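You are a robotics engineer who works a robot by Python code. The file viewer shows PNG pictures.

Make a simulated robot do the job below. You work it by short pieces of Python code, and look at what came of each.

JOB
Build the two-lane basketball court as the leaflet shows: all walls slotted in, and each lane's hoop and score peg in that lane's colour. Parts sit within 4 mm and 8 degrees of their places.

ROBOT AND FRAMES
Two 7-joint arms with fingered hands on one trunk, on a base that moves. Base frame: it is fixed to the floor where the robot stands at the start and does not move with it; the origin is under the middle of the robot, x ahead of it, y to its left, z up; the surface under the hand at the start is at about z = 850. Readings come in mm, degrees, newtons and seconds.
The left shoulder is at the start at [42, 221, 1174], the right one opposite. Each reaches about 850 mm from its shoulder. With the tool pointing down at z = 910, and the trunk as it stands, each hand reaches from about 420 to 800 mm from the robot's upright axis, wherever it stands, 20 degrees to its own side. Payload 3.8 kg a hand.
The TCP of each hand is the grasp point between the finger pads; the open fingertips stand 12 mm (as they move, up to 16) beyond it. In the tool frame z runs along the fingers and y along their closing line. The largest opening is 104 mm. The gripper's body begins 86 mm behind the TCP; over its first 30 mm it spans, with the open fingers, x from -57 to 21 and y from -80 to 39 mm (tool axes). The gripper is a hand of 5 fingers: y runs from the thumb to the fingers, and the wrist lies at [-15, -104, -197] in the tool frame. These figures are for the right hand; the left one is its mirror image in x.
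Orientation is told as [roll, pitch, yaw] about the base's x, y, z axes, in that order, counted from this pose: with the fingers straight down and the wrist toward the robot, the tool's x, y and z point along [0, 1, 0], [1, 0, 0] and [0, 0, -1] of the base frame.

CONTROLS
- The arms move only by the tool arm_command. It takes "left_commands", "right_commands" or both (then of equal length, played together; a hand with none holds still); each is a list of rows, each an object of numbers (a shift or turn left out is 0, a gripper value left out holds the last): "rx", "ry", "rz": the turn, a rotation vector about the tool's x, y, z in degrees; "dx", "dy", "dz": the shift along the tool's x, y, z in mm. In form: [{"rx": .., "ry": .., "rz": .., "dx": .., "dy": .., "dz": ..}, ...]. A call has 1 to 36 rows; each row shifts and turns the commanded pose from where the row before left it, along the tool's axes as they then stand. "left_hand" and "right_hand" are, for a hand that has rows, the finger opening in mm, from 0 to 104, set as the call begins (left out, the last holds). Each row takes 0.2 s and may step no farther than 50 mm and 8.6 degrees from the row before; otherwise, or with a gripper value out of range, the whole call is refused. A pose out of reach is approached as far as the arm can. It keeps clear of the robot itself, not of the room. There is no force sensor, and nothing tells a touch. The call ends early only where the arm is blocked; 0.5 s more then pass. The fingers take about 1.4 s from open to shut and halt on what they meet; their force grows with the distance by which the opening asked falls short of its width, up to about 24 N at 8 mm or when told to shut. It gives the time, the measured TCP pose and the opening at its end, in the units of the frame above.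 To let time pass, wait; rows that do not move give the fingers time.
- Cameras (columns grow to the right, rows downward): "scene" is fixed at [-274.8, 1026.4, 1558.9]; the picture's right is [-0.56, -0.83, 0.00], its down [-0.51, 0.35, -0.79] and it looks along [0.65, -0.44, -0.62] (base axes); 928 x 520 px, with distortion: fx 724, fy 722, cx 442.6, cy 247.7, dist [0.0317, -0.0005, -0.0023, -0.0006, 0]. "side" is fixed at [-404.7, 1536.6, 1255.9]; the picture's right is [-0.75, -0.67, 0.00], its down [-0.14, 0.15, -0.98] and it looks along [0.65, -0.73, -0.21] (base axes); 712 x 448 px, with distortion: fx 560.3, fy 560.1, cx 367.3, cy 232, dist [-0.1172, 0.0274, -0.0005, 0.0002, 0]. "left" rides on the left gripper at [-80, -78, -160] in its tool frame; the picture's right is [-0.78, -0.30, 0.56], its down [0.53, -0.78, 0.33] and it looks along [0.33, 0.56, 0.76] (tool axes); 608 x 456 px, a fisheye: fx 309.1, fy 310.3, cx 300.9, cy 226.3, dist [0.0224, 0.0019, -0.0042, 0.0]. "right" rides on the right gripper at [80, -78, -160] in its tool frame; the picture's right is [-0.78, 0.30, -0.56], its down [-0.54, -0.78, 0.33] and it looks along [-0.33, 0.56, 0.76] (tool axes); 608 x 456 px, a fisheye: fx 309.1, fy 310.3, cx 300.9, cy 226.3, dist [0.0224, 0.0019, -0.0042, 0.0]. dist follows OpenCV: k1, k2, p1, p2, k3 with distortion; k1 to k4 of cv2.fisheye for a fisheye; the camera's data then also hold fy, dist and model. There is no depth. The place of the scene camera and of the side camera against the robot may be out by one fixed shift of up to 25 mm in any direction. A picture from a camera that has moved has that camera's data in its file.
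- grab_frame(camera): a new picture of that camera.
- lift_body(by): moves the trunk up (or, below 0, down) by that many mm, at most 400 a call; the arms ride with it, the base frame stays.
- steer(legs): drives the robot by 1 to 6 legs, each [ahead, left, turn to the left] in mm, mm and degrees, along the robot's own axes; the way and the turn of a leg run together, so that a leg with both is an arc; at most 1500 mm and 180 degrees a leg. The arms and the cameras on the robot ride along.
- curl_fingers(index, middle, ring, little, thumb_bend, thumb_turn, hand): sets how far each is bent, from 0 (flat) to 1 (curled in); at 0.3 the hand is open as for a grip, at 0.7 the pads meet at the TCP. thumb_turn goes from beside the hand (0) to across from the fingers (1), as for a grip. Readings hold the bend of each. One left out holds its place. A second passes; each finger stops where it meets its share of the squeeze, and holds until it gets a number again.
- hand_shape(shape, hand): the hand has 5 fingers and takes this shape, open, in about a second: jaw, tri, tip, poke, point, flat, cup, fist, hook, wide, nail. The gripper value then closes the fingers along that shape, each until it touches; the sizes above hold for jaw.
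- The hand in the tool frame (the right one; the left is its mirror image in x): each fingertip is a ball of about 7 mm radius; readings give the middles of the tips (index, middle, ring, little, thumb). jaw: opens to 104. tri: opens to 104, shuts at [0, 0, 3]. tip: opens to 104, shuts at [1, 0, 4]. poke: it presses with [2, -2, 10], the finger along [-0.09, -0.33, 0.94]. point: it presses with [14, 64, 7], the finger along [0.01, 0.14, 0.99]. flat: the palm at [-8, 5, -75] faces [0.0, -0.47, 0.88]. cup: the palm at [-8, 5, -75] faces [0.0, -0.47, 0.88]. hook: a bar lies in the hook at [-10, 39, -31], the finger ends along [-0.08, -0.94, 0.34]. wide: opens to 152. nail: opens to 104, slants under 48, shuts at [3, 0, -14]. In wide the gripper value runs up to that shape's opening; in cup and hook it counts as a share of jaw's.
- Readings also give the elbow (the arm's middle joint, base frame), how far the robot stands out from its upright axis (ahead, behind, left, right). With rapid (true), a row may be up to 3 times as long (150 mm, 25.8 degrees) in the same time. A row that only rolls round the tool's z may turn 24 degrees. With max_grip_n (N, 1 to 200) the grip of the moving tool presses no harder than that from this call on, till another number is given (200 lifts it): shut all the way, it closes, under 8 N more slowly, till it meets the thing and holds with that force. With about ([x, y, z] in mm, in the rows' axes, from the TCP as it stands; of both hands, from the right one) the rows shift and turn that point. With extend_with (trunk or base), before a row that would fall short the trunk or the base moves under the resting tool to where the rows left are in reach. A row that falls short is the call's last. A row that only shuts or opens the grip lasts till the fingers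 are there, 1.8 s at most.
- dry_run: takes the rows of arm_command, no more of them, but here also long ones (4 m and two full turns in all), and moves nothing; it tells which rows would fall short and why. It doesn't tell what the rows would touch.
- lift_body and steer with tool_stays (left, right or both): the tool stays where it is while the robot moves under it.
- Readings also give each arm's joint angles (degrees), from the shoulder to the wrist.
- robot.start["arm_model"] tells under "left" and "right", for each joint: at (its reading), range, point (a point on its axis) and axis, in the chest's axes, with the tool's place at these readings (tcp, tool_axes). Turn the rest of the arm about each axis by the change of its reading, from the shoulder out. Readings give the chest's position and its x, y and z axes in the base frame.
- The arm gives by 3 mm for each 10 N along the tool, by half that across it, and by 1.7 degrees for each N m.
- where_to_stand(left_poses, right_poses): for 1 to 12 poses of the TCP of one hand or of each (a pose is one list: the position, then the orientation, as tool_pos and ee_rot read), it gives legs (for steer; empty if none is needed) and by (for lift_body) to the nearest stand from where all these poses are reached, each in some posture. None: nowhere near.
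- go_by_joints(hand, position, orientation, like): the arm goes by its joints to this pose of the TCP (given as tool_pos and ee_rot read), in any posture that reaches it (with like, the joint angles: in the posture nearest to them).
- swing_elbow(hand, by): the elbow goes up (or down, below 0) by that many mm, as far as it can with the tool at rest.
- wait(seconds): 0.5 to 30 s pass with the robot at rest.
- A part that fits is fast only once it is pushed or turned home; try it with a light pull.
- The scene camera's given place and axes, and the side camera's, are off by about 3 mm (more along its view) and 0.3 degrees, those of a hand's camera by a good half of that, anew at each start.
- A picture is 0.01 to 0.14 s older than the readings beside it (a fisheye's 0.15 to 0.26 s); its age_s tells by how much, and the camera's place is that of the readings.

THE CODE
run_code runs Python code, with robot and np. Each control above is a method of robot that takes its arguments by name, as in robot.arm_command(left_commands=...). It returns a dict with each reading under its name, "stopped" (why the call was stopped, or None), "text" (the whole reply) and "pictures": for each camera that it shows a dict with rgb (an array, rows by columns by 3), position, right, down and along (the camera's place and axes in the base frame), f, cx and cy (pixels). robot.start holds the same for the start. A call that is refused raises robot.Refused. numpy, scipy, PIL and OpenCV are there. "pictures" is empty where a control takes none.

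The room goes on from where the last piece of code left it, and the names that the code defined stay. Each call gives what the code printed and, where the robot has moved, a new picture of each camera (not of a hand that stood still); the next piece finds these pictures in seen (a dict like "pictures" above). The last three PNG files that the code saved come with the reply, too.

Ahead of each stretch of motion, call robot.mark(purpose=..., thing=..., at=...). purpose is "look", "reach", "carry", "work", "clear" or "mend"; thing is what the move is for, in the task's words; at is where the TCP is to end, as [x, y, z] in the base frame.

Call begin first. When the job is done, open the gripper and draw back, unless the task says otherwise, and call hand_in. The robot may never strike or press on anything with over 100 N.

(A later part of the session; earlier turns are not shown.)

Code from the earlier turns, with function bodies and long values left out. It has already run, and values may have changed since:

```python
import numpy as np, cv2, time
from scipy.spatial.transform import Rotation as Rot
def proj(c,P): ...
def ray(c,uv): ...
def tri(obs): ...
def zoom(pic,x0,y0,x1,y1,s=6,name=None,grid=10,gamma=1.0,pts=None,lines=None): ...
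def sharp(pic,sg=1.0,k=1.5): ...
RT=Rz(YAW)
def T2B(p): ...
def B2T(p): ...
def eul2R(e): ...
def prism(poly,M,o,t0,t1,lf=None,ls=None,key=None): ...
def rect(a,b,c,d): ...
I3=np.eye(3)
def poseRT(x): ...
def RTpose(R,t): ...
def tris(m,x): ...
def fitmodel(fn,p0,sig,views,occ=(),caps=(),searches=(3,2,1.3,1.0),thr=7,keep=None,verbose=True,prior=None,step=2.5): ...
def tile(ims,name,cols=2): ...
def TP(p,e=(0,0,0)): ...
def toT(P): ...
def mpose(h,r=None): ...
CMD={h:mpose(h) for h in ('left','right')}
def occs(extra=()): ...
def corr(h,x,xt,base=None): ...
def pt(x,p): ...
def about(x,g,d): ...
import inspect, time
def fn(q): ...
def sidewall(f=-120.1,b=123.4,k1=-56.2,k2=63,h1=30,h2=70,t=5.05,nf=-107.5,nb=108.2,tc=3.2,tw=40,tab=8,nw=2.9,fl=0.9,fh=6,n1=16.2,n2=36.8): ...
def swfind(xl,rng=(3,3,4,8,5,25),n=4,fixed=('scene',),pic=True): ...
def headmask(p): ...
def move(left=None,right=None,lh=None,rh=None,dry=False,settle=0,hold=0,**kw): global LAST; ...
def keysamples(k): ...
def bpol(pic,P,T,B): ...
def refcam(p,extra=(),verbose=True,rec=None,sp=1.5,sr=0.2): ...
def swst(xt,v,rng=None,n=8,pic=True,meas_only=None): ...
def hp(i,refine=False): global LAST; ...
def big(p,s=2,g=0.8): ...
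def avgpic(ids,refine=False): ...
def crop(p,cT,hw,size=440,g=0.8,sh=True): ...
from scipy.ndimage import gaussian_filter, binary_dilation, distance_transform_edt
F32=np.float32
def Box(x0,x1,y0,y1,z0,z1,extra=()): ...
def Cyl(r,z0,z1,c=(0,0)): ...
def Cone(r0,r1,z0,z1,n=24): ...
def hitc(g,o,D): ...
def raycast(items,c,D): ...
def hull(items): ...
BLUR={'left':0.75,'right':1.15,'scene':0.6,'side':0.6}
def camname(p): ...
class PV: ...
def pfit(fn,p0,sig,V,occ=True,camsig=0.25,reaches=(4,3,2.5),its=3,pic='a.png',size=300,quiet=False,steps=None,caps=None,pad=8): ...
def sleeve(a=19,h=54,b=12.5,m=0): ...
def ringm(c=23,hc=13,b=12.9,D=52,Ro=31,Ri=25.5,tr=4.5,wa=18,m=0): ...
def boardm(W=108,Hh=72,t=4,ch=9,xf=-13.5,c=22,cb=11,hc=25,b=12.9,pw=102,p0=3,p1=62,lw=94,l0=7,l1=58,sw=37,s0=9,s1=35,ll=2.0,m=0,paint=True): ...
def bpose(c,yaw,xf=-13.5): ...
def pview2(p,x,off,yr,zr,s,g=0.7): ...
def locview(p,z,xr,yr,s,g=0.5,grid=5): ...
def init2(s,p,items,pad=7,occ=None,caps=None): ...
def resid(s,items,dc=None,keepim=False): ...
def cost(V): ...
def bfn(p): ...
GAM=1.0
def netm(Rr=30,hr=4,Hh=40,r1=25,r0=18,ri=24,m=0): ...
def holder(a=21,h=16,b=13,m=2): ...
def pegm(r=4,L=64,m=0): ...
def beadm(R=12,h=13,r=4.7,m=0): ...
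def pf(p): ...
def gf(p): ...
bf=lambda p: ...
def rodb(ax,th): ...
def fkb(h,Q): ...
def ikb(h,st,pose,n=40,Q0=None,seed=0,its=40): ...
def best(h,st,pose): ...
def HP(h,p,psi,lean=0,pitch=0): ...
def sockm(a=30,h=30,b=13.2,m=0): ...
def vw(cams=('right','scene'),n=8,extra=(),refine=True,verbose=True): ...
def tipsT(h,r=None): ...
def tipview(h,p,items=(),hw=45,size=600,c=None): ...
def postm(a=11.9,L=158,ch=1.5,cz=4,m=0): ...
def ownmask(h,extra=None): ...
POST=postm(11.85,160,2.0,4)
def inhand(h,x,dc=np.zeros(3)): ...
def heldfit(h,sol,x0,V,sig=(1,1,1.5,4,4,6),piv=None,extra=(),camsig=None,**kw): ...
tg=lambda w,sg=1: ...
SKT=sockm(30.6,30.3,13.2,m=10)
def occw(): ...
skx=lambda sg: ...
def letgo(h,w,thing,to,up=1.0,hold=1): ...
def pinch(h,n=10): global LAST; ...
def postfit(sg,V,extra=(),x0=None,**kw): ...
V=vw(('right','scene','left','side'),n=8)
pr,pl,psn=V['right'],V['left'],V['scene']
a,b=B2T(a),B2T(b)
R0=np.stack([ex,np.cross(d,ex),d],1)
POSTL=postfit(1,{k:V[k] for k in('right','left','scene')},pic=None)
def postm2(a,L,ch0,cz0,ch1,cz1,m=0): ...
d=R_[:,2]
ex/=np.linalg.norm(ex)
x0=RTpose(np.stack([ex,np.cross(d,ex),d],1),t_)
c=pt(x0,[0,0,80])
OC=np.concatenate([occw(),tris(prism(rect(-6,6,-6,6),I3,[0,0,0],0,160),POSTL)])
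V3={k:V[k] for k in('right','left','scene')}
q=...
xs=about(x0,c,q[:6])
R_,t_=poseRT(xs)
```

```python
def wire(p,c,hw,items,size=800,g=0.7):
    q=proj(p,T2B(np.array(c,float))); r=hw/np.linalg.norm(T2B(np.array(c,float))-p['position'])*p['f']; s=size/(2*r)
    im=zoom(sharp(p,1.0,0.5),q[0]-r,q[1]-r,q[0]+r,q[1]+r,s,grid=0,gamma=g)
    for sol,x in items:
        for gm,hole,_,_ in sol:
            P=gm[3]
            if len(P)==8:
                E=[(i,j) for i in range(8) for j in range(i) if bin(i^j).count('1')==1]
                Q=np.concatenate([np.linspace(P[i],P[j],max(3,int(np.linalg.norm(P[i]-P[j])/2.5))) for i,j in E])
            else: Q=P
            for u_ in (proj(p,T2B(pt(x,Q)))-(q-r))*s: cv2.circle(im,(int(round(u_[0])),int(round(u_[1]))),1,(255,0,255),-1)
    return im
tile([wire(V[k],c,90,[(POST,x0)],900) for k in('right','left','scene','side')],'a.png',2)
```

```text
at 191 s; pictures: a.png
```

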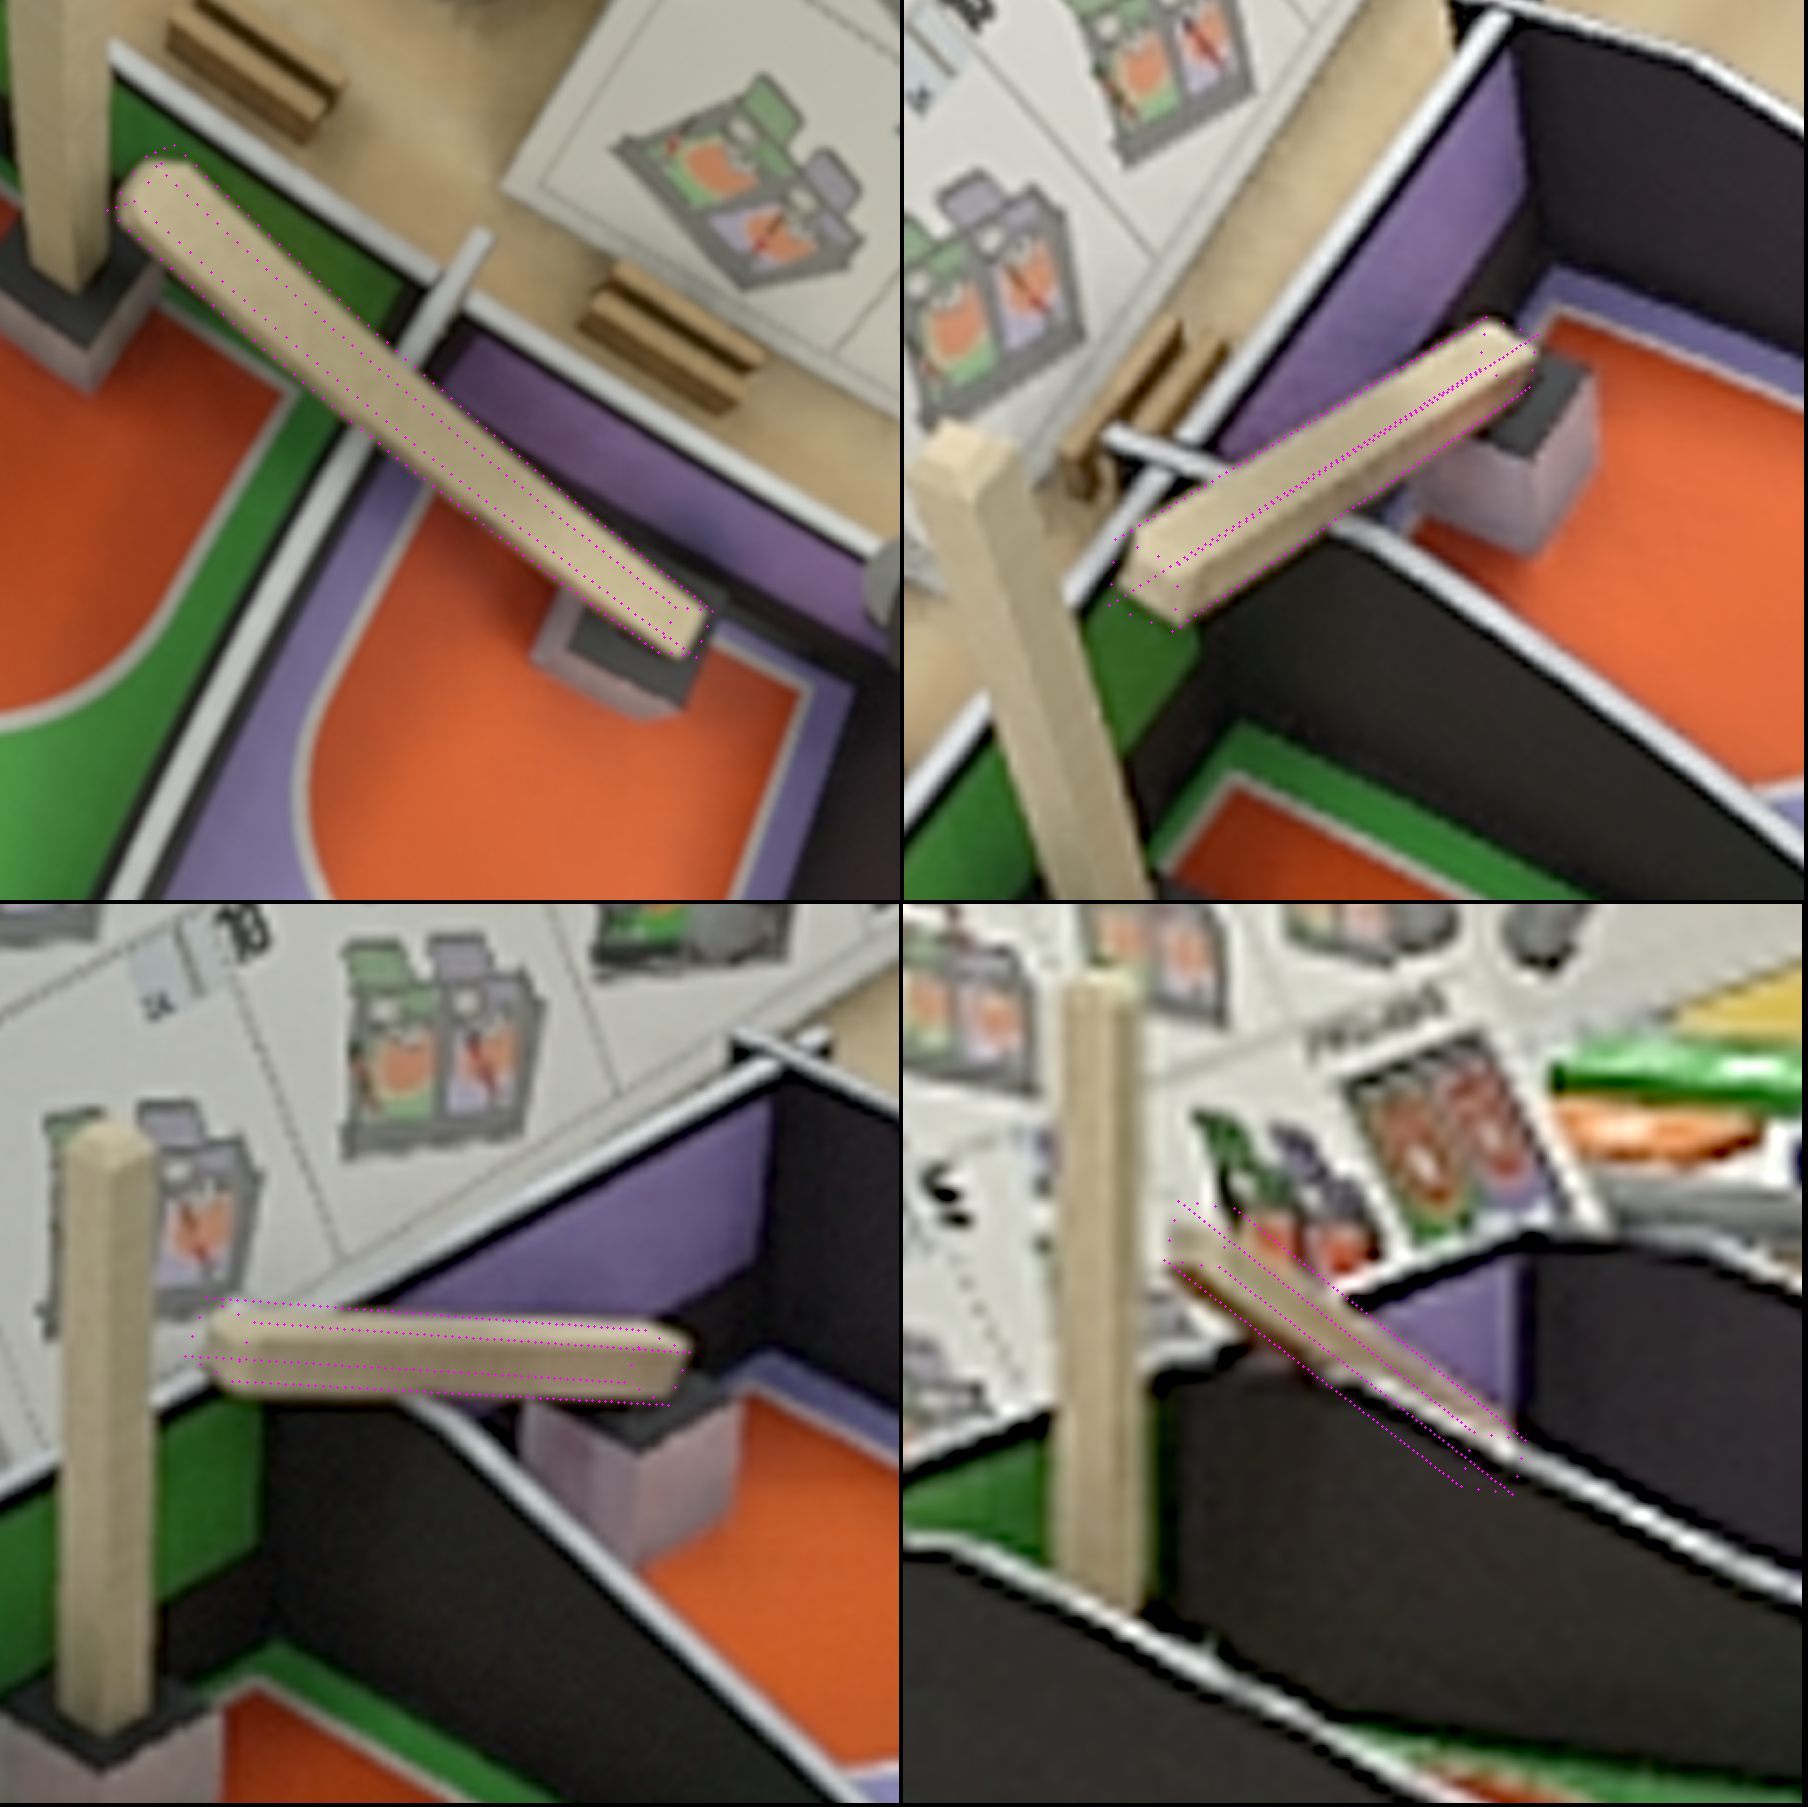

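```python
def init3(s,p,items,pad=7,occ=None,caps=None):
    s.p=p; Pq=hull(items); q=proj(p,T2B(Pq)); Hh,Ww=p['rgb'].shape[:2]
    s.x0,s.y0=np.maximum(np.floor(q.min(0)-pad),0).astype(int); s.x1,s.y1=np.minimum(np.ceil(q.max(0)+pad),[Ww,Hh]).astype(int)
    s.ok=s.x1-s.x0>4 and s.y1-s.y0>4
    if not s.ok: return
    s.w,s.h=s.x1-s.x0,s.y1-s.y0; s.ss=ss=4 if s.w*s.h<6000 else 3
    I,J=np.meshgrid(np.arange(s.w*ss),np.arange(s.h*ss))
    X=s.x0+(I+((J%ss)+.5)/ss)/ss-.5; Y=s.y0+(J+((ss-1-I%ss)+.5)/ss)/ss-.5      # a turned grid
    D=ray(p,np.stack([X,Y],-1).reshape(-1,2))@RT; s.D=(D/np.linalg.norm(D,axis=1)[:,None]).astype(F32); s.c=B2T(p['position'])
    s.im=np.clip(p['rgb'][s.y0:s.y1,s.x0:s.x1],1,255).astype(F32); s.lin=(s.im/255)**GAM; s.sg=BLUR[camname(p)]
    s.occ=occ; s.caps=p.get('caps',()) if caps is None else caps; s.band=None; s.mmpx=np.linalg.norm(Pq.mean(0)-s.c)/p['f']
PV.__init__=init3
def pfit(fn,p0,sig,V,occ=True,camsig=0.25,reaches=(5,3.5,2.5,2.5),its=3,pic='a.png',size=300,quiet=False,caps=None,pad=8,start=None):
    p0=np.array(p0,float); sig=np.array(sig,float); fr=np.where(sig>0)[0]; p=p0.copy() if start is None else np.array(start,float); OC=np.concatenate(occs()) if occ is True else occ
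    PVs={k:PV(v,fn(p),pad,OC,caps) for k,v in V.items()}; PVs={k:v for k,v in PVs.items() if v.ok}; DC={k:np.zeros(3) for k in PVs}
    h0=hull(fn(p)); sens=np.ones(len(p)); E=np.eye(len(p)); nf=len(fr)
    for i in fr: sens[i]=max(0.15,np.linalg.norm(hull(fn(p+E[i]*0.01))-h0,axis=1).max()/0.01)
    todo=list(reaches); extra=3; trace=[]
    while todo:
        reach=todo.pop(0); pb=p.copy(); ex=max(0,(reach-3)*0.45)
        for k,v in PVs.items(): v.setup(fn(p),reach,DC[k])
        PVs={k:v for k,v in PVs.items() if v.ok}; ks=list(PVs); n=nf+3*len(ks); JS={}; it0=fn(p)
        def res(v,items,dc):
            r=v.resid(items,dc)
            if ex>0:
                a=np.zeros((v.h,v.w,3),F32); a[v.use]=r; r=gaussian_filter(a,(ex,ex,0))[v.use]
            return r
        for a,k in enumerate(ks):
            v=PVs[k]; e=np.linalg.norm(v.resid(it0,DC[k]),axis=1); v.W=1/(1+(e/max(10,np.median(e)*2.5))**2); st=(0.45+0.4*ex)*v.mmpx
            J=[(res(v,fn(p+E[i]*st/sens[i]),DC[k])-res(v,fn(p-E[i]*st/sens[i]),DC[k]))*sens[i]/(2*st) for i in fr]; idx=list(range(nf))
            cs=camsig.get(k,0.25) if isinstance(camsig,dict) else camsig
            if cs>0 and len(ks)>1: J+=[(res(v,it0,DC[k]+e_*st)-res(v,it0,DC[k]-e_*st))/(2*st) for e_ in np.eye(3)]; idx+=[nf+3*a+j for j in range(3)]
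            JS[k]=(np.stack(J,-1).astype(float),idx,max(cs,1e-3))
        for it in range(its+3):
            Hs=np.zeros((n,n)); b=np.zeros(n); it0=fn(p); info={}
            for a,k in enumerate(ks):
                v=PVs[k]; J,idx,cs=JS[k]; r=res(v,it0,DC[k]); e=np.linalg.norm(r,axis=1); sc=max(8,np.median(e)*2.0)*(2 if reach>3 else 1); v.W=1/(1+(e/sc)**2); info[k]=(len(e),round(float(np.median(e)),1))
                sw=np.sqrt(v.W)[:,None]/(max(6,np.median(e))*4); Jw=(J*sw[...,None]).reshape(-1,J.shape[-1]); Hs[np.ix_(idx,idx)]+=Jw.T@Jw; b[idx]+=Jw.T@(r*sw).ravel()
                sl=slice(nf+3*a,nf+3*a+3); Hs[sl,sl]+=np.eye(3)/cs**2; b[sl]+=DC[k]/cs**2
            Hs[:nf,:nf]+=np.diag(1/sig[fr]**2); b[:nf]+=(p-p0)[fr]/sig[fr]**2
            d=-np.linalg.solve(Hs,b)*1.2; mv=np.abs(d[:nf]*sens[fr]).max(); d/=max(1,mv/2.5); p[fr]+=d[:nf]
            for a,k in enumerate(ks): DC[k]=DC[k]+d[nf+3*a:nf+3*a+3]
            if mv<0.04 or np.linalg.norm(hull(fn(p))-hull(fn(pb)),axis=1).max()>reach*0.6: break
        mv=np.linalg.norm(hull(fn(p))-hull(fn(pb)),axis=1).max(); trace.append(round(float(mv),2))
        if extra and mv>(0.25 if not todo else 0.5*reach): todo.insert(0,reach); extra-=1
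    sd=np.zeros(len(p)); sd[fr]=np.sqrt(np.diag(np.linalg.inv(Hs)))[:nf]; ims=[]
    if not quiet: print(' pfit',np.round(p,2).tolist(),'\n   sd',np.round(sd,2).tolist(),info,{k:np.round(v,1).tolist() for k,v in DC.items() if np.abs(v).max()>0.35})
    print('   steps',trace)
    for k,v in PVs.items():
        v.resid(fn(p),DC[k],True); f=size/max(v.w,v.h); up=lambda a:255*(np.clip(cv2.resize(a.astype(F32),None,fx=f,fy=f,interpolation=cv2.INTER_CUBIC),0,255)/255)**0.8
        ims+=[up(v.im),up(np.where(v.use[...,None],np.clip(128+2.5*(v.im-v.syn),0,255),v.im*0.4+[25,0,25]))]
    pfit.ims=ims; pfit.PVs=PVs; pfit.DC=DC; pfit.sd=sd
    if pic and ims: tile(ims,pic,min(len(ims),6 if size<=320 else 4))
    return p
t0=time.time()
q=pfit(lambda p:[(postm2(*p[6:]),about(x0,c,p[:6]))],[0,0,0,0,0,0,11.8,160,1.5,4,1.5,4],[3,3,3,3,3,3,0,0,0,0,0,0],V3,occ=OC,size=450,pad=12,pic=None); print(time.time()-t0)
q=pfit(lambda p:[(postm2(*p[6:]),about(x0,c,p[:6]))],q,[3,3,3,3,3,3,.5,1.5,1,2,1,2],V3,occ=OC,size=450,pad=10,reaches=(2.5,2.5),pic='b.png'); print(time.time()-t0)
xs=about(x0,c,q[:6]); R_,t_=poseRT(xs); print(R_.round(3),[np.round(pt(xs,[0,0,s]),1).tolist() for s in (0,80,125,160)])
tile([wire(V[k],c,90,[(POST,xs)],700) for k in('right','left','scene','side')],'a.png',2)
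```

```text
pfit [-0.28, -0.24, -0.43, 0.5, -7.71, -4.15, 11.8, 160.0, 1.5, 4.0, 1.5, 4.0] 
   sd [0.24, 0.24, 0.31, 0.14, 0.42, 0.23, 0.0, 0.0, 0.0, 0.0, 0.0, 0.0] {'right': (4295, 16.0), 'left': (1302, 16.3), 'scene': (971, 13.0)} {}
   steps [3.17, 0.93, 0.55, 0.42, 0.05]
4.4971559047698975
 pfit [-0.63, 1.32, 0.77, -0.24, -8.74, -5.04, 12.18, 158.53, 3.55, 11.82, 2.56, 4.01] 
   sd [0.26, 0.41, 0.41, 0.18, 0.46, 0.25, 0.1, 0.46, 0.08, 0.37, 0.08, 2.0] {'right': (4383, 16.0), 'left': (1372, 18.3), 'scene': (1013, 12.7)} {}
   steps [2.31, 0.74, 0.63, 1.57, 1.41]
10.96891975402832
[[ 0.98  0.17 -0.04]
 [-0.04  0.45  0.89]
 [ 0.17 -0.88  0.45]] [[80.5, -85.5, 35.2], [77.3, -14.2, 71.3], [75.6, 26.0, 91.6], [74.2, 57.2, 107.4]]
at 191 s; pictures: b.png, a.png
```

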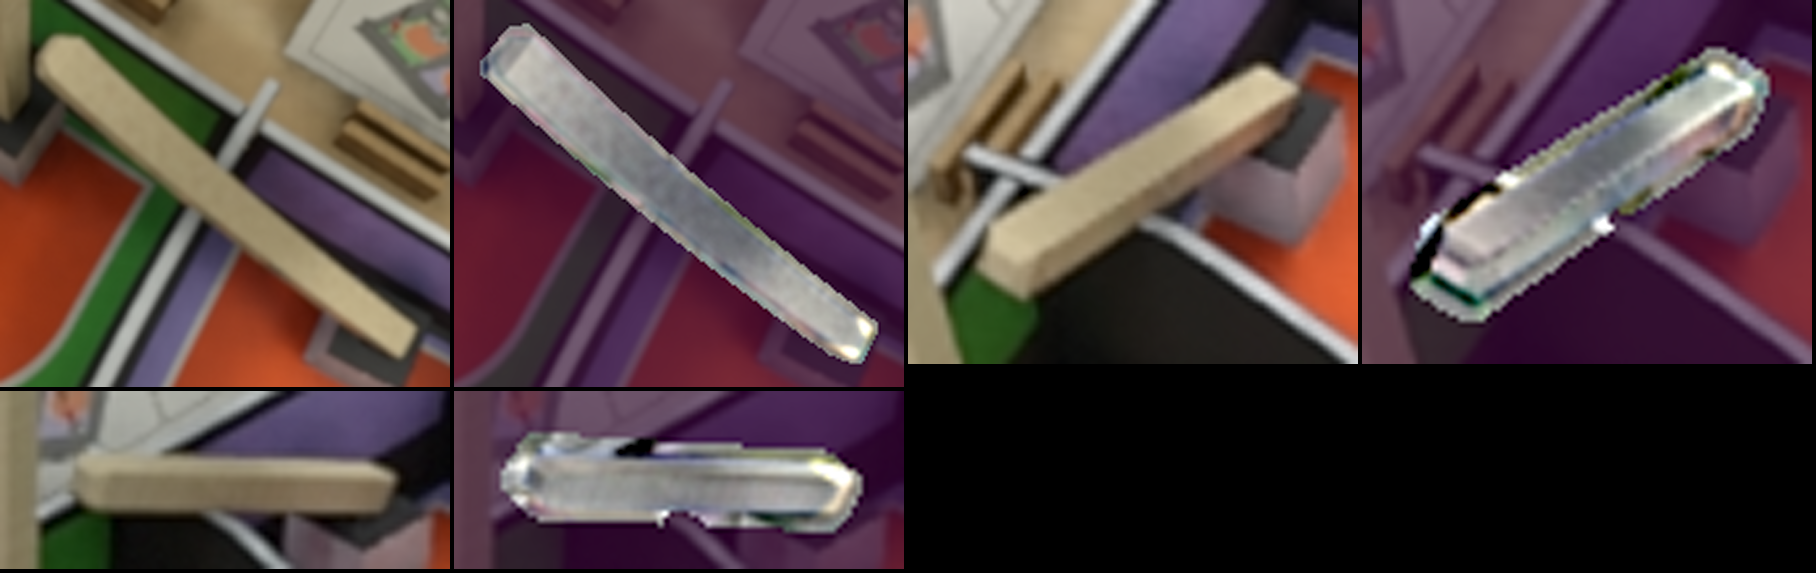

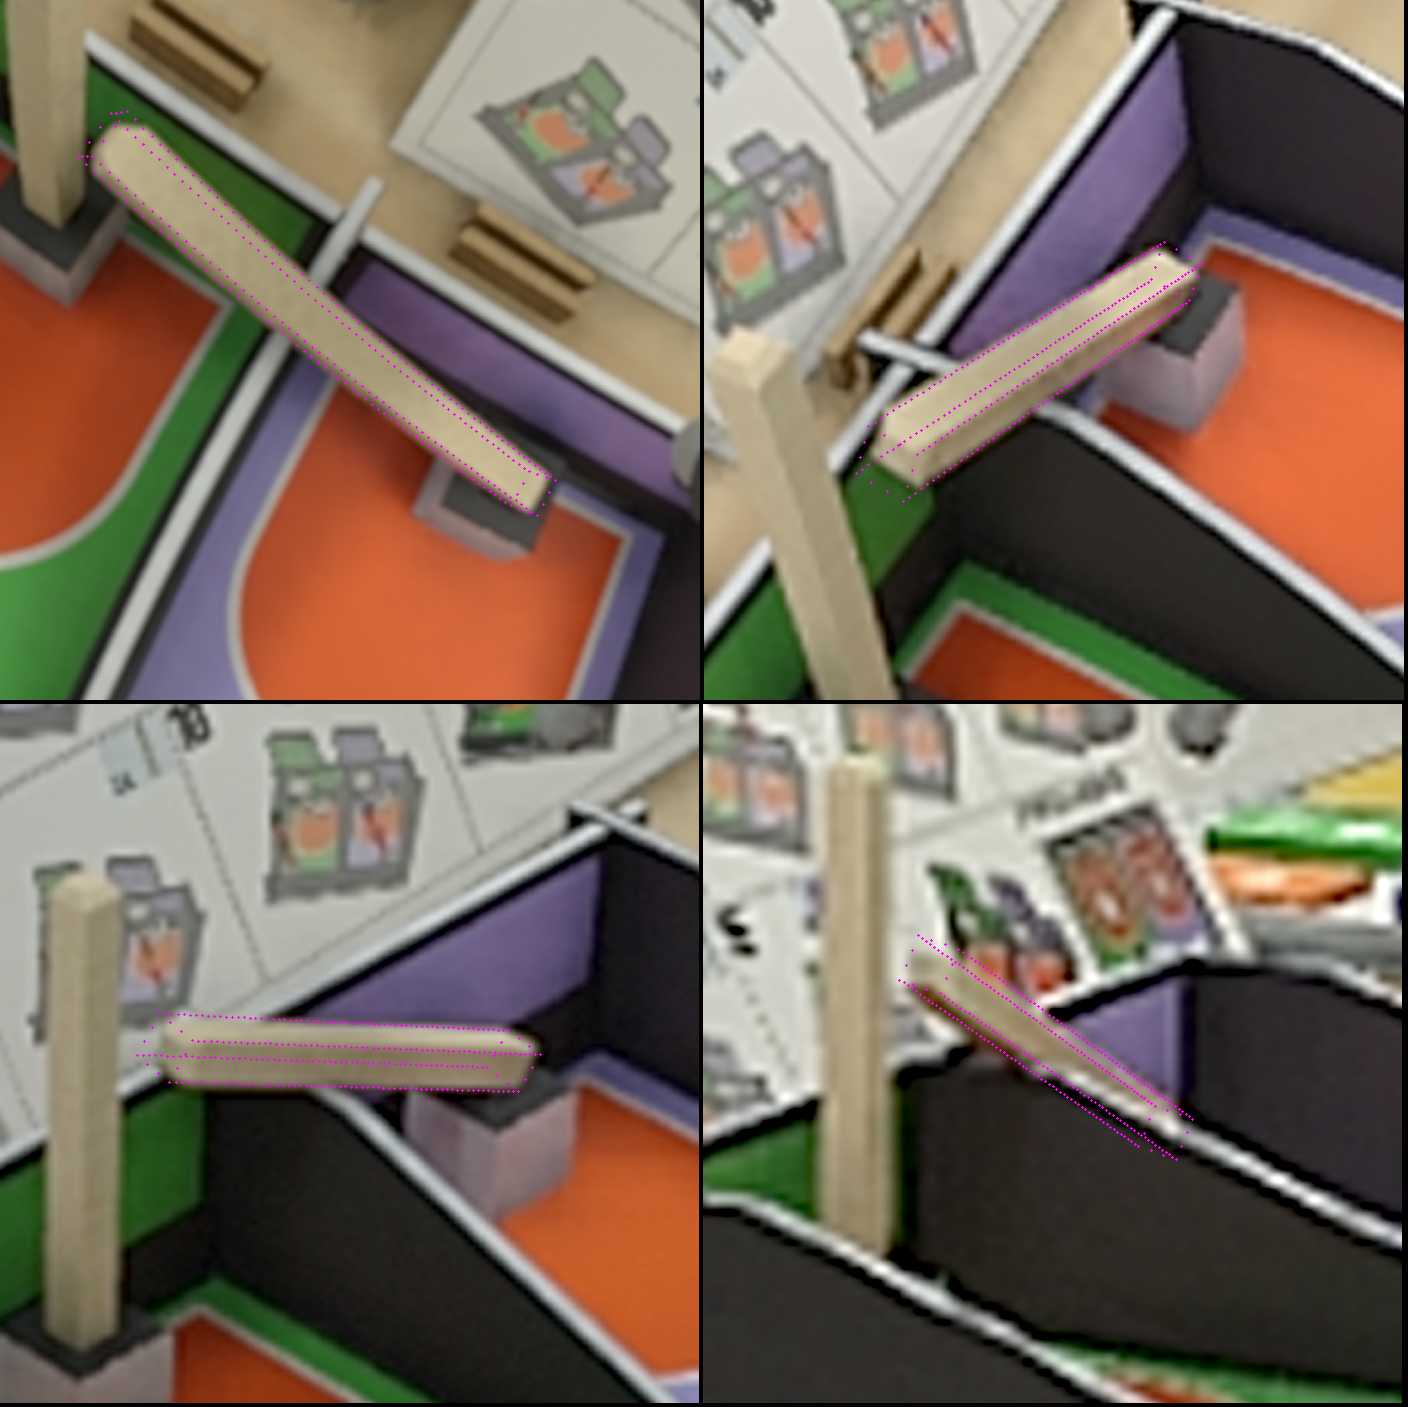

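```python
def resid(s,items,dc=None,keepim=False):
    F=s.feats(items,dc); Am=F[...,::5]; al=Am.sum(-1,keepdims=True); bg=(1-al)*s.B; A=F[s.use]; y=(s.lin-bg)[s.use]; w=s.W.astype(float)
    G=(A*w[:,None]).T@A; Cc=np.linalg.solve(G+np.diag(np.tile([1e-3,1,1,1,5],len(s.mats)))*w.mean()*0.1,(A*w[:,None]).T@y)
    syn=F@Cc.astype(F32)+bg
    Wm=np.zeros((s.h,s.w),F32); Wm[s.use]=np.sqrt(s.W); r=(s.lin-syn)
    for j in range(Am.shape[-1]):       # smooth shading of each material, from its inner pixels
        a=Am[...,j]; wt=(Wm*np.clip((a-0.6)/0.4,0,1)**3).astype(F32)
        if wt.sum()<8: continue
        cr=cv2.GaussianBlur((r*wt[...,None]).astype(F32),(0,0),4.0)/(cv2.GaussianBlur(wt,(0,0),4.0)+0.01)[...,None]; syn=syn+a[...,None]*cr
    syn=255*syn
    if keepim: s.syn=syn
    return (syn-s.im)[s.use]
PV.resid=resid
t0=time.time()
q=pfit(lambda p:[(postm2(*p[6:]),about(x0,c,p[:6]))],[0,0,0,0,0,0,11.8,160,1.5,3,1.5,3],[3,3,3,3,3,3,0,0,0,0,0,0],V3,occ=OC,size=450,pad=12,pic=None); print(time.time()-t0)
q=pfit(lambda p:[(postm2(*p[6:]),about(x0,c,p[:6]))],q,[3,3,3,3,3,3,.5,1.5,.7,1,.7,1],V3,occ=OC,size=450,pad=10,reaches=(2.5,2.5),pic='b.png'); print(time.time()-t0)
xs=about(x0,c,q[:6]); R_,t_=poseRT(xs); print(R_.round(3),[np.round(pt(xs,[0,0,s]),1).tolist() for s in (0,80,125,160)])
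PM=prism(rect(-5.9,5.9,-5.9,5.9),I3,[0,0,0],2,158,None,None,key='post')
ye=fitmodel(lambda p:(PM,about(x0,c,p)),np.zeros(6),(3,3,3,3,3,3),V3,[OC],None,searches=(4,3,2,1.2),keep=lambda P,k:(P[:,2]>5)&(P[:,2]<155))
xe=about(x0,c,ye); R_,t_=poseRT(xe); print(R_.round(3),[np.round(pt(xe,[0,0,s]),1).tolist() for s in (0,80,125,160)])
tile([wire(V[k],c,90,[(POST,xs)],700) for k in('right','left','scene','side')],'a.png',2)
```

```text
pfit [-0.22, -0.07, -0.36, 1.03, -8.59, -4.58, 11.8, 160.0, 1.5, 3.0, 1.5, 3.0] 
   sd [0.21, 0.22, 0.26, 0.1, 0.22, 0.13, 0.0, 0.0, 0.0, 0.0, 0.0, 0.0] {'right': (4266, 4.1), 'left': (1291, 10.3), 'scene': (967, 11.4)} {}
   steps [2.58, 0.52, 0.42, 0.55, 0.21]
5.609201908111572
 pfit [-0.55, 1.6, 0.7, 0.82, -9.37, -5.13, 12.32, 157.97, 1.49, 2.9, 1.48, 3.87] 
   sd [0.22, 0.29, 0.31, 0.12, 0.23, 0.13, 0.06, 0.31, 0.03, 0.47, 0.03, 0.42] {'right': (4366, 3.6), 'left': (1339, 10.0), 'scene': (998, 10.8)} {}
   steps [1.31, 1.25, 0.2]
10.038917303085327
[[ 0.98  0.18 -0.05]
 [-0.05  0.47  0.88]
 [ 0.18 -0.86  0.47]] [[81.2, -84.6, 33.9], [77.4, -13.9, 71.2], [75.3, 25.9, 92.2], [73.7, 56.8, 108.5]]
 fit [  0.17  -0.06   0.16   2.02 -16.51  -9.6 ] 
  sd [0.13 2.66 1.38 0.16 0.21 0.13] {'right': (196, 199, 0.26), 'left': (69, 72, 0.17), 'scene': (49, 63, 0.6)}
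[[ 0.94  0.33 -0.04]
 [-0.12  0.45  0.89]
 [ 0.31 -0.83  0.46]] [[81.4, -86.3, 33.5], [78.1, -15.5, 70.7], [76.3, 24.3, 91.6], [74.9, 55.2, 107.8]]
at 191 s; pictures: b.png, a.png
```

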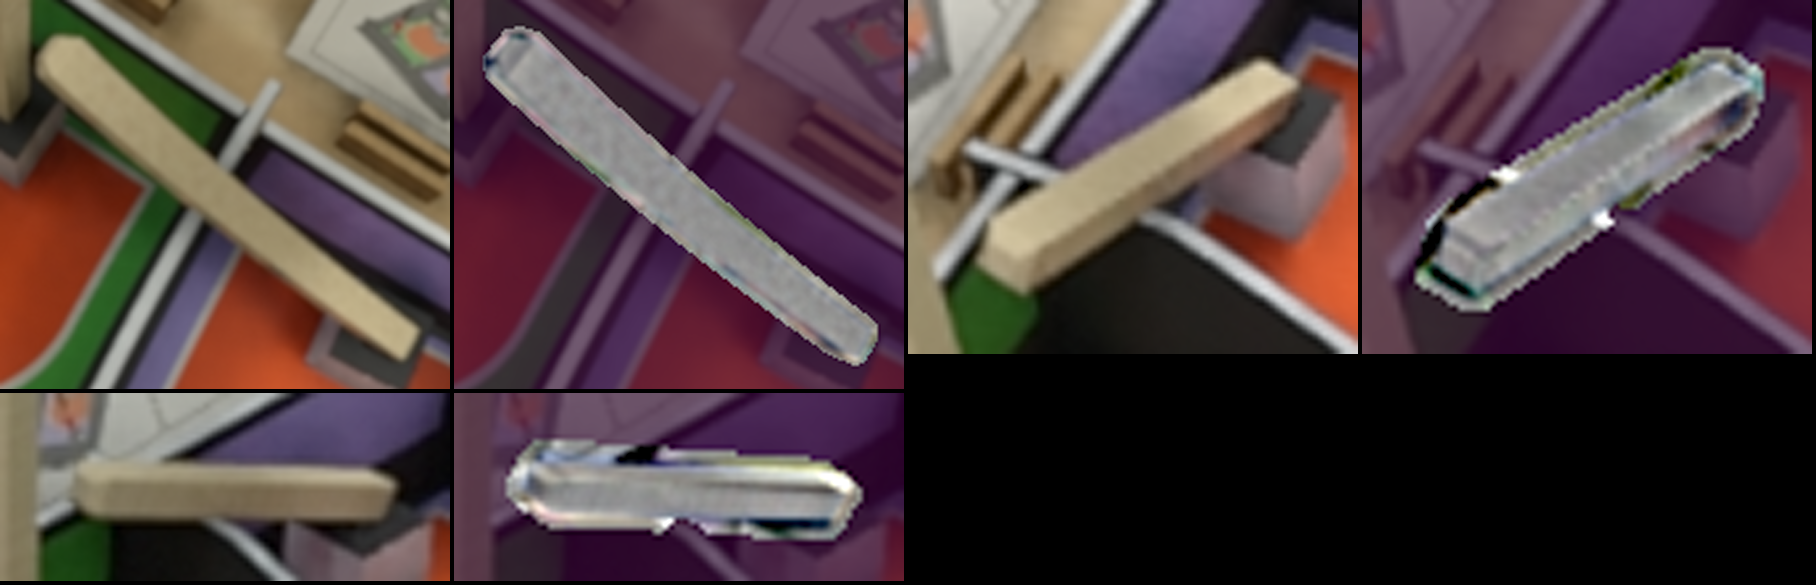

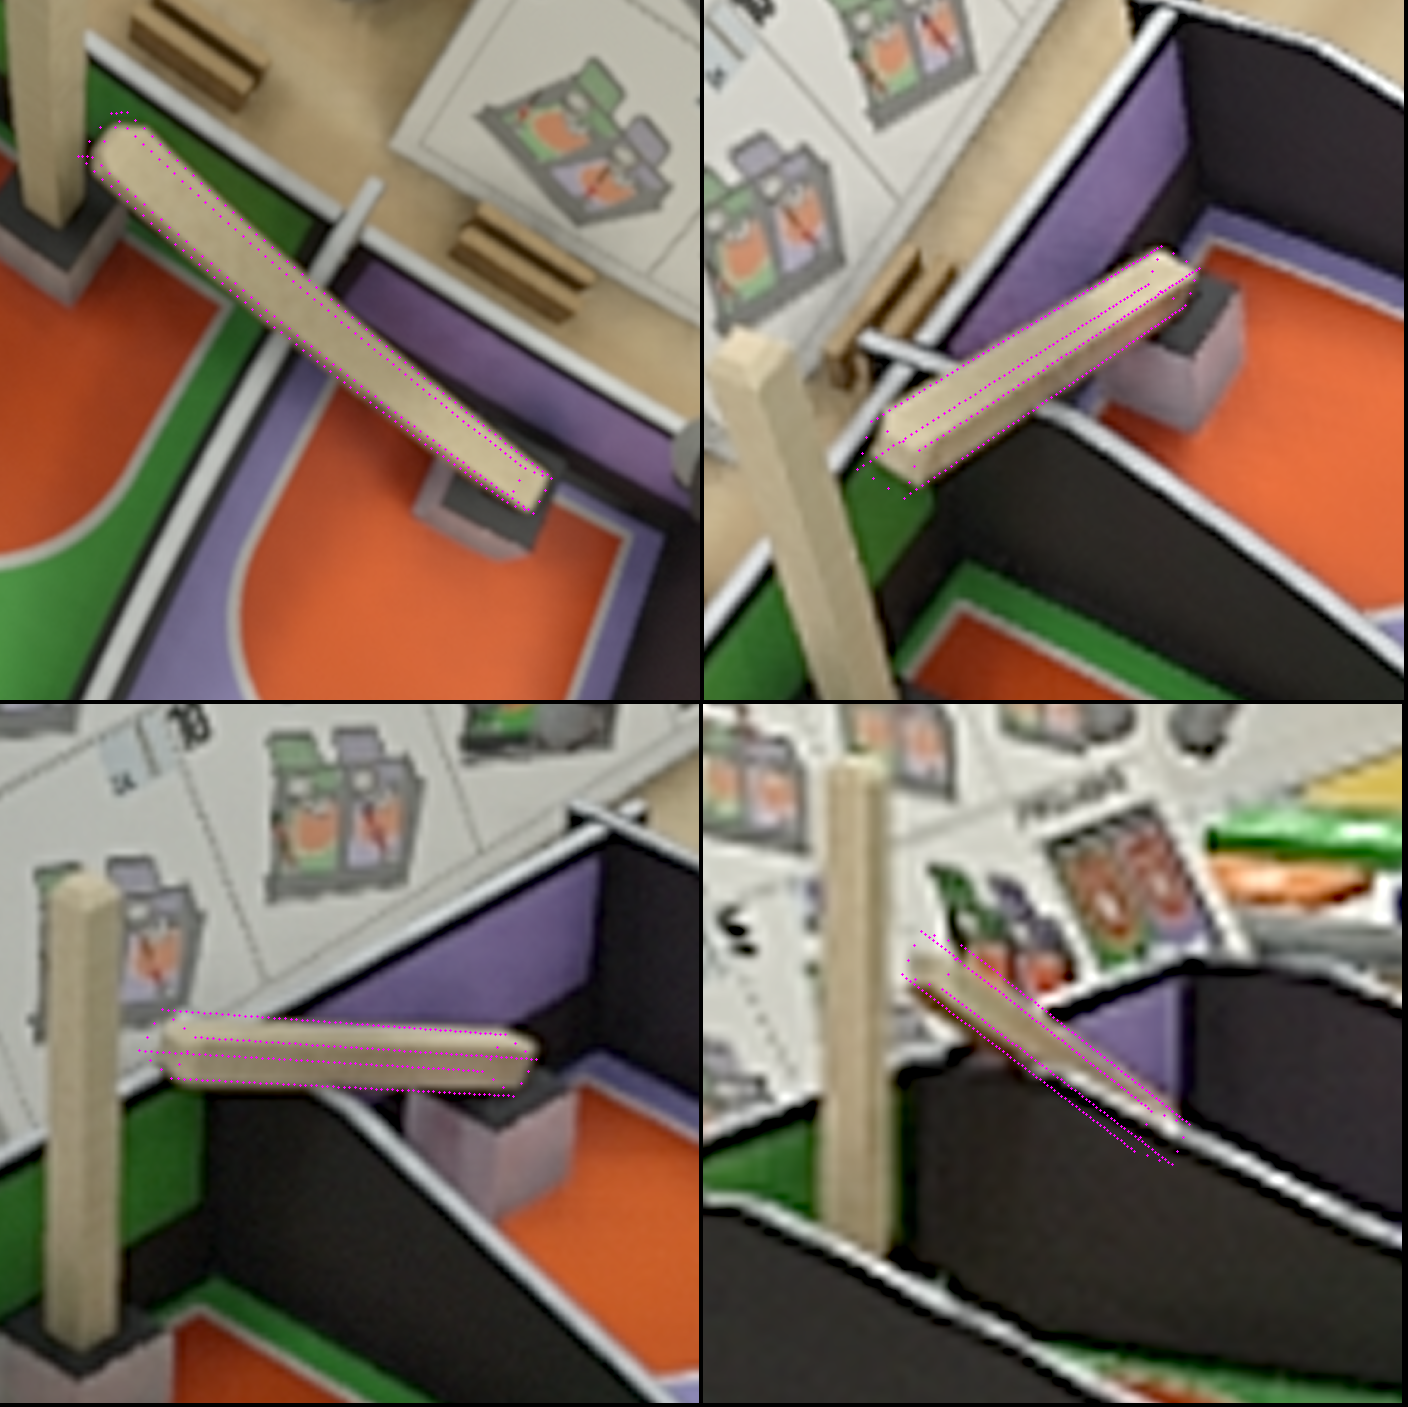

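```python
POST=postm2(11.9,160,1.5,3.5,1.5,3.5)
d=np.array([-0.045,0.893,0.447]); d/=np.linalg.norm(d); ex=np.cross(d,[0,0,1.]); ex/=np.linalg.norm(ex); xs=RTpose(np.stack([ex,np.cross(d,ex),d],1),np.array([80.8,-86.5,35.3]))
def graspat(h,g,psi,lean,pitch=0,off=(1,0,3.3)):
    """tool pose whose pinch centre lies at g"""
    _,R=HP(h,g,psi,lean,pitch); o=np.array(off,float)*[1 if h=='right' else -1,1,1]; return T2B(np.array(g,float))-R@o,R
G=graspat('right',pt(xs,[0,0,124]),2.9,-10); print(toT(G))
def along(P,d): return P[0]+P[1]@np.array(d,float),P[1]
foot=pt(xs,[0,0,0]); Rl,_=poseRT(xs); rv=Rot.from_matrix(np.eye(3)@Rl.T).as_rotvec(); print(np.degrees(rv))
arc=[corr('right',xs,RTpose(Rot.from_rotvec(rv*f).as_matrix()@Rl,foot+(np.array([81.3,-78.1,38])-foot)*f+[0,0,3*np.sin(np.pi*f)]),base=G) for f in np.linspace(0,1,7)[1:]]
end=corr('right',xs,tg(0,-1),base=G); print(toT(end))
for P in (G,arc[2],arc[-1],end):
    o=best('right',(-427,1),P); print(None if o is None else (round(o[0]),np.round(o[1]).tolist(),np.round(o[2][3:]).tolist()))
W=[(along(G,[0,0,-40]),25,10),(G,12)]+[(a,25,10) for a in arc]+[(end,25)]
r=move(right=W,dry=True)
```

```text
(array([74.51, 21.03, 89.8 ]), array([-10. ,   0. ,   2.9]))
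[63.42  1.6  -2.58]
(array([ 80.43, -78.68, 120.71]), array([53.44, -0.01,  0.01]))
(12, [76.0, 43.0, -90.0, 85.0, 152.0, -49.0, 88.0], [[-166.0, -396.0, 224.0], [-75.0, -348.0, 190.0], [80.0, -198.0, 133.0], [75.0, -147.0, 114.0]])
None
None
None
33 rows; every row is in reach
right fingertips at the last pose, as now bent (base frame): [[450.0, 381.0, 992.0], [444.0, 357.0, 934.0], [428.0, 351.0, 926.0], [419.0, 347.0, 920.0], [451.0, 358.0, 995.0]]
at 191 s; pictures: scene, side
```

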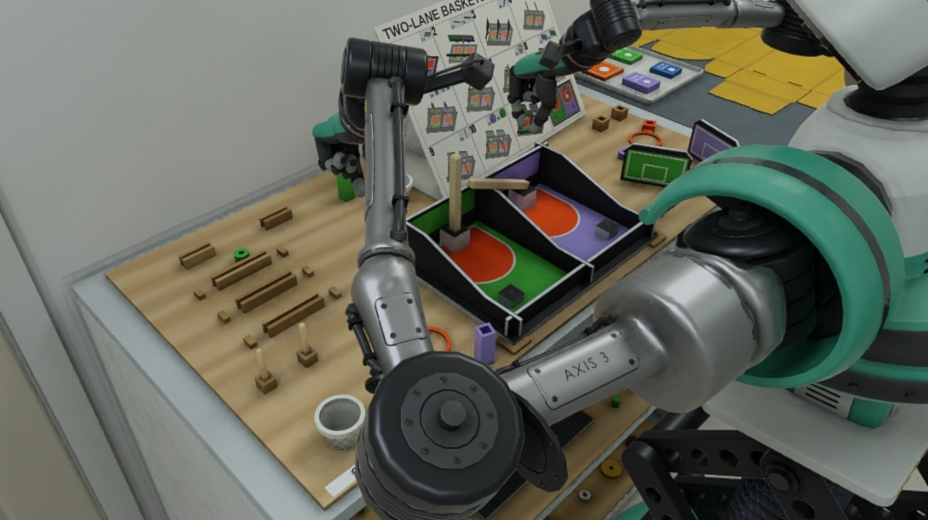

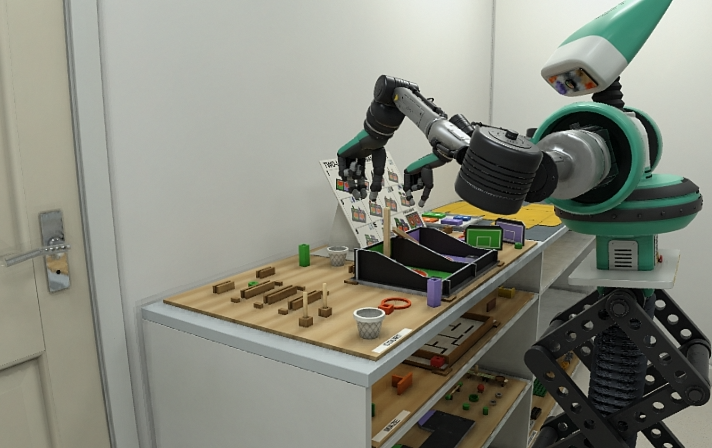

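```python
import inspect
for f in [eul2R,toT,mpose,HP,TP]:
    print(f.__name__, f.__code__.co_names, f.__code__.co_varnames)
print('R0 now',R0)
R0=np.array([[0,1,0],[1,0,0],[0,0,-1.]])
print(eul2R([0,0,0]))
print(mpose('right'))
print(CMD['right'])
print(mpose('left'))
print(CMD['left'])
```

```text
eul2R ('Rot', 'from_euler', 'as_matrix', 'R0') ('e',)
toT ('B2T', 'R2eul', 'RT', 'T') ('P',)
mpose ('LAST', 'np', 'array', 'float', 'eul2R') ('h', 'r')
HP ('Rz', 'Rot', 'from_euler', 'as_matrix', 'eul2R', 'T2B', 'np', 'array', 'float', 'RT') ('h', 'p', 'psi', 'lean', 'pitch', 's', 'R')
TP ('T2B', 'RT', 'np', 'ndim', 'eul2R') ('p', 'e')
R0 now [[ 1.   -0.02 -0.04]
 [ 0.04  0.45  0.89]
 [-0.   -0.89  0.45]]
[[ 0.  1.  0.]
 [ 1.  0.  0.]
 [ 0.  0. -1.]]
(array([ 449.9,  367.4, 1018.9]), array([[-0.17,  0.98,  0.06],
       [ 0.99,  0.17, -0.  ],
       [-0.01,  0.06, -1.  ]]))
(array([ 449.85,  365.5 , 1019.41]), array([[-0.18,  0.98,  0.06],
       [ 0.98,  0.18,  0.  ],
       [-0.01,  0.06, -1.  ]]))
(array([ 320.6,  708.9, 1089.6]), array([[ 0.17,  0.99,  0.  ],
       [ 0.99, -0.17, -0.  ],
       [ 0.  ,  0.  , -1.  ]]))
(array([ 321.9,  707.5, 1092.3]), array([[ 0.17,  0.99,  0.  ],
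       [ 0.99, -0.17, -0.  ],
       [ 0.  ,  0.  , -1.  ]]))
at 191 s; pictures: none, as the robot has not moved
```

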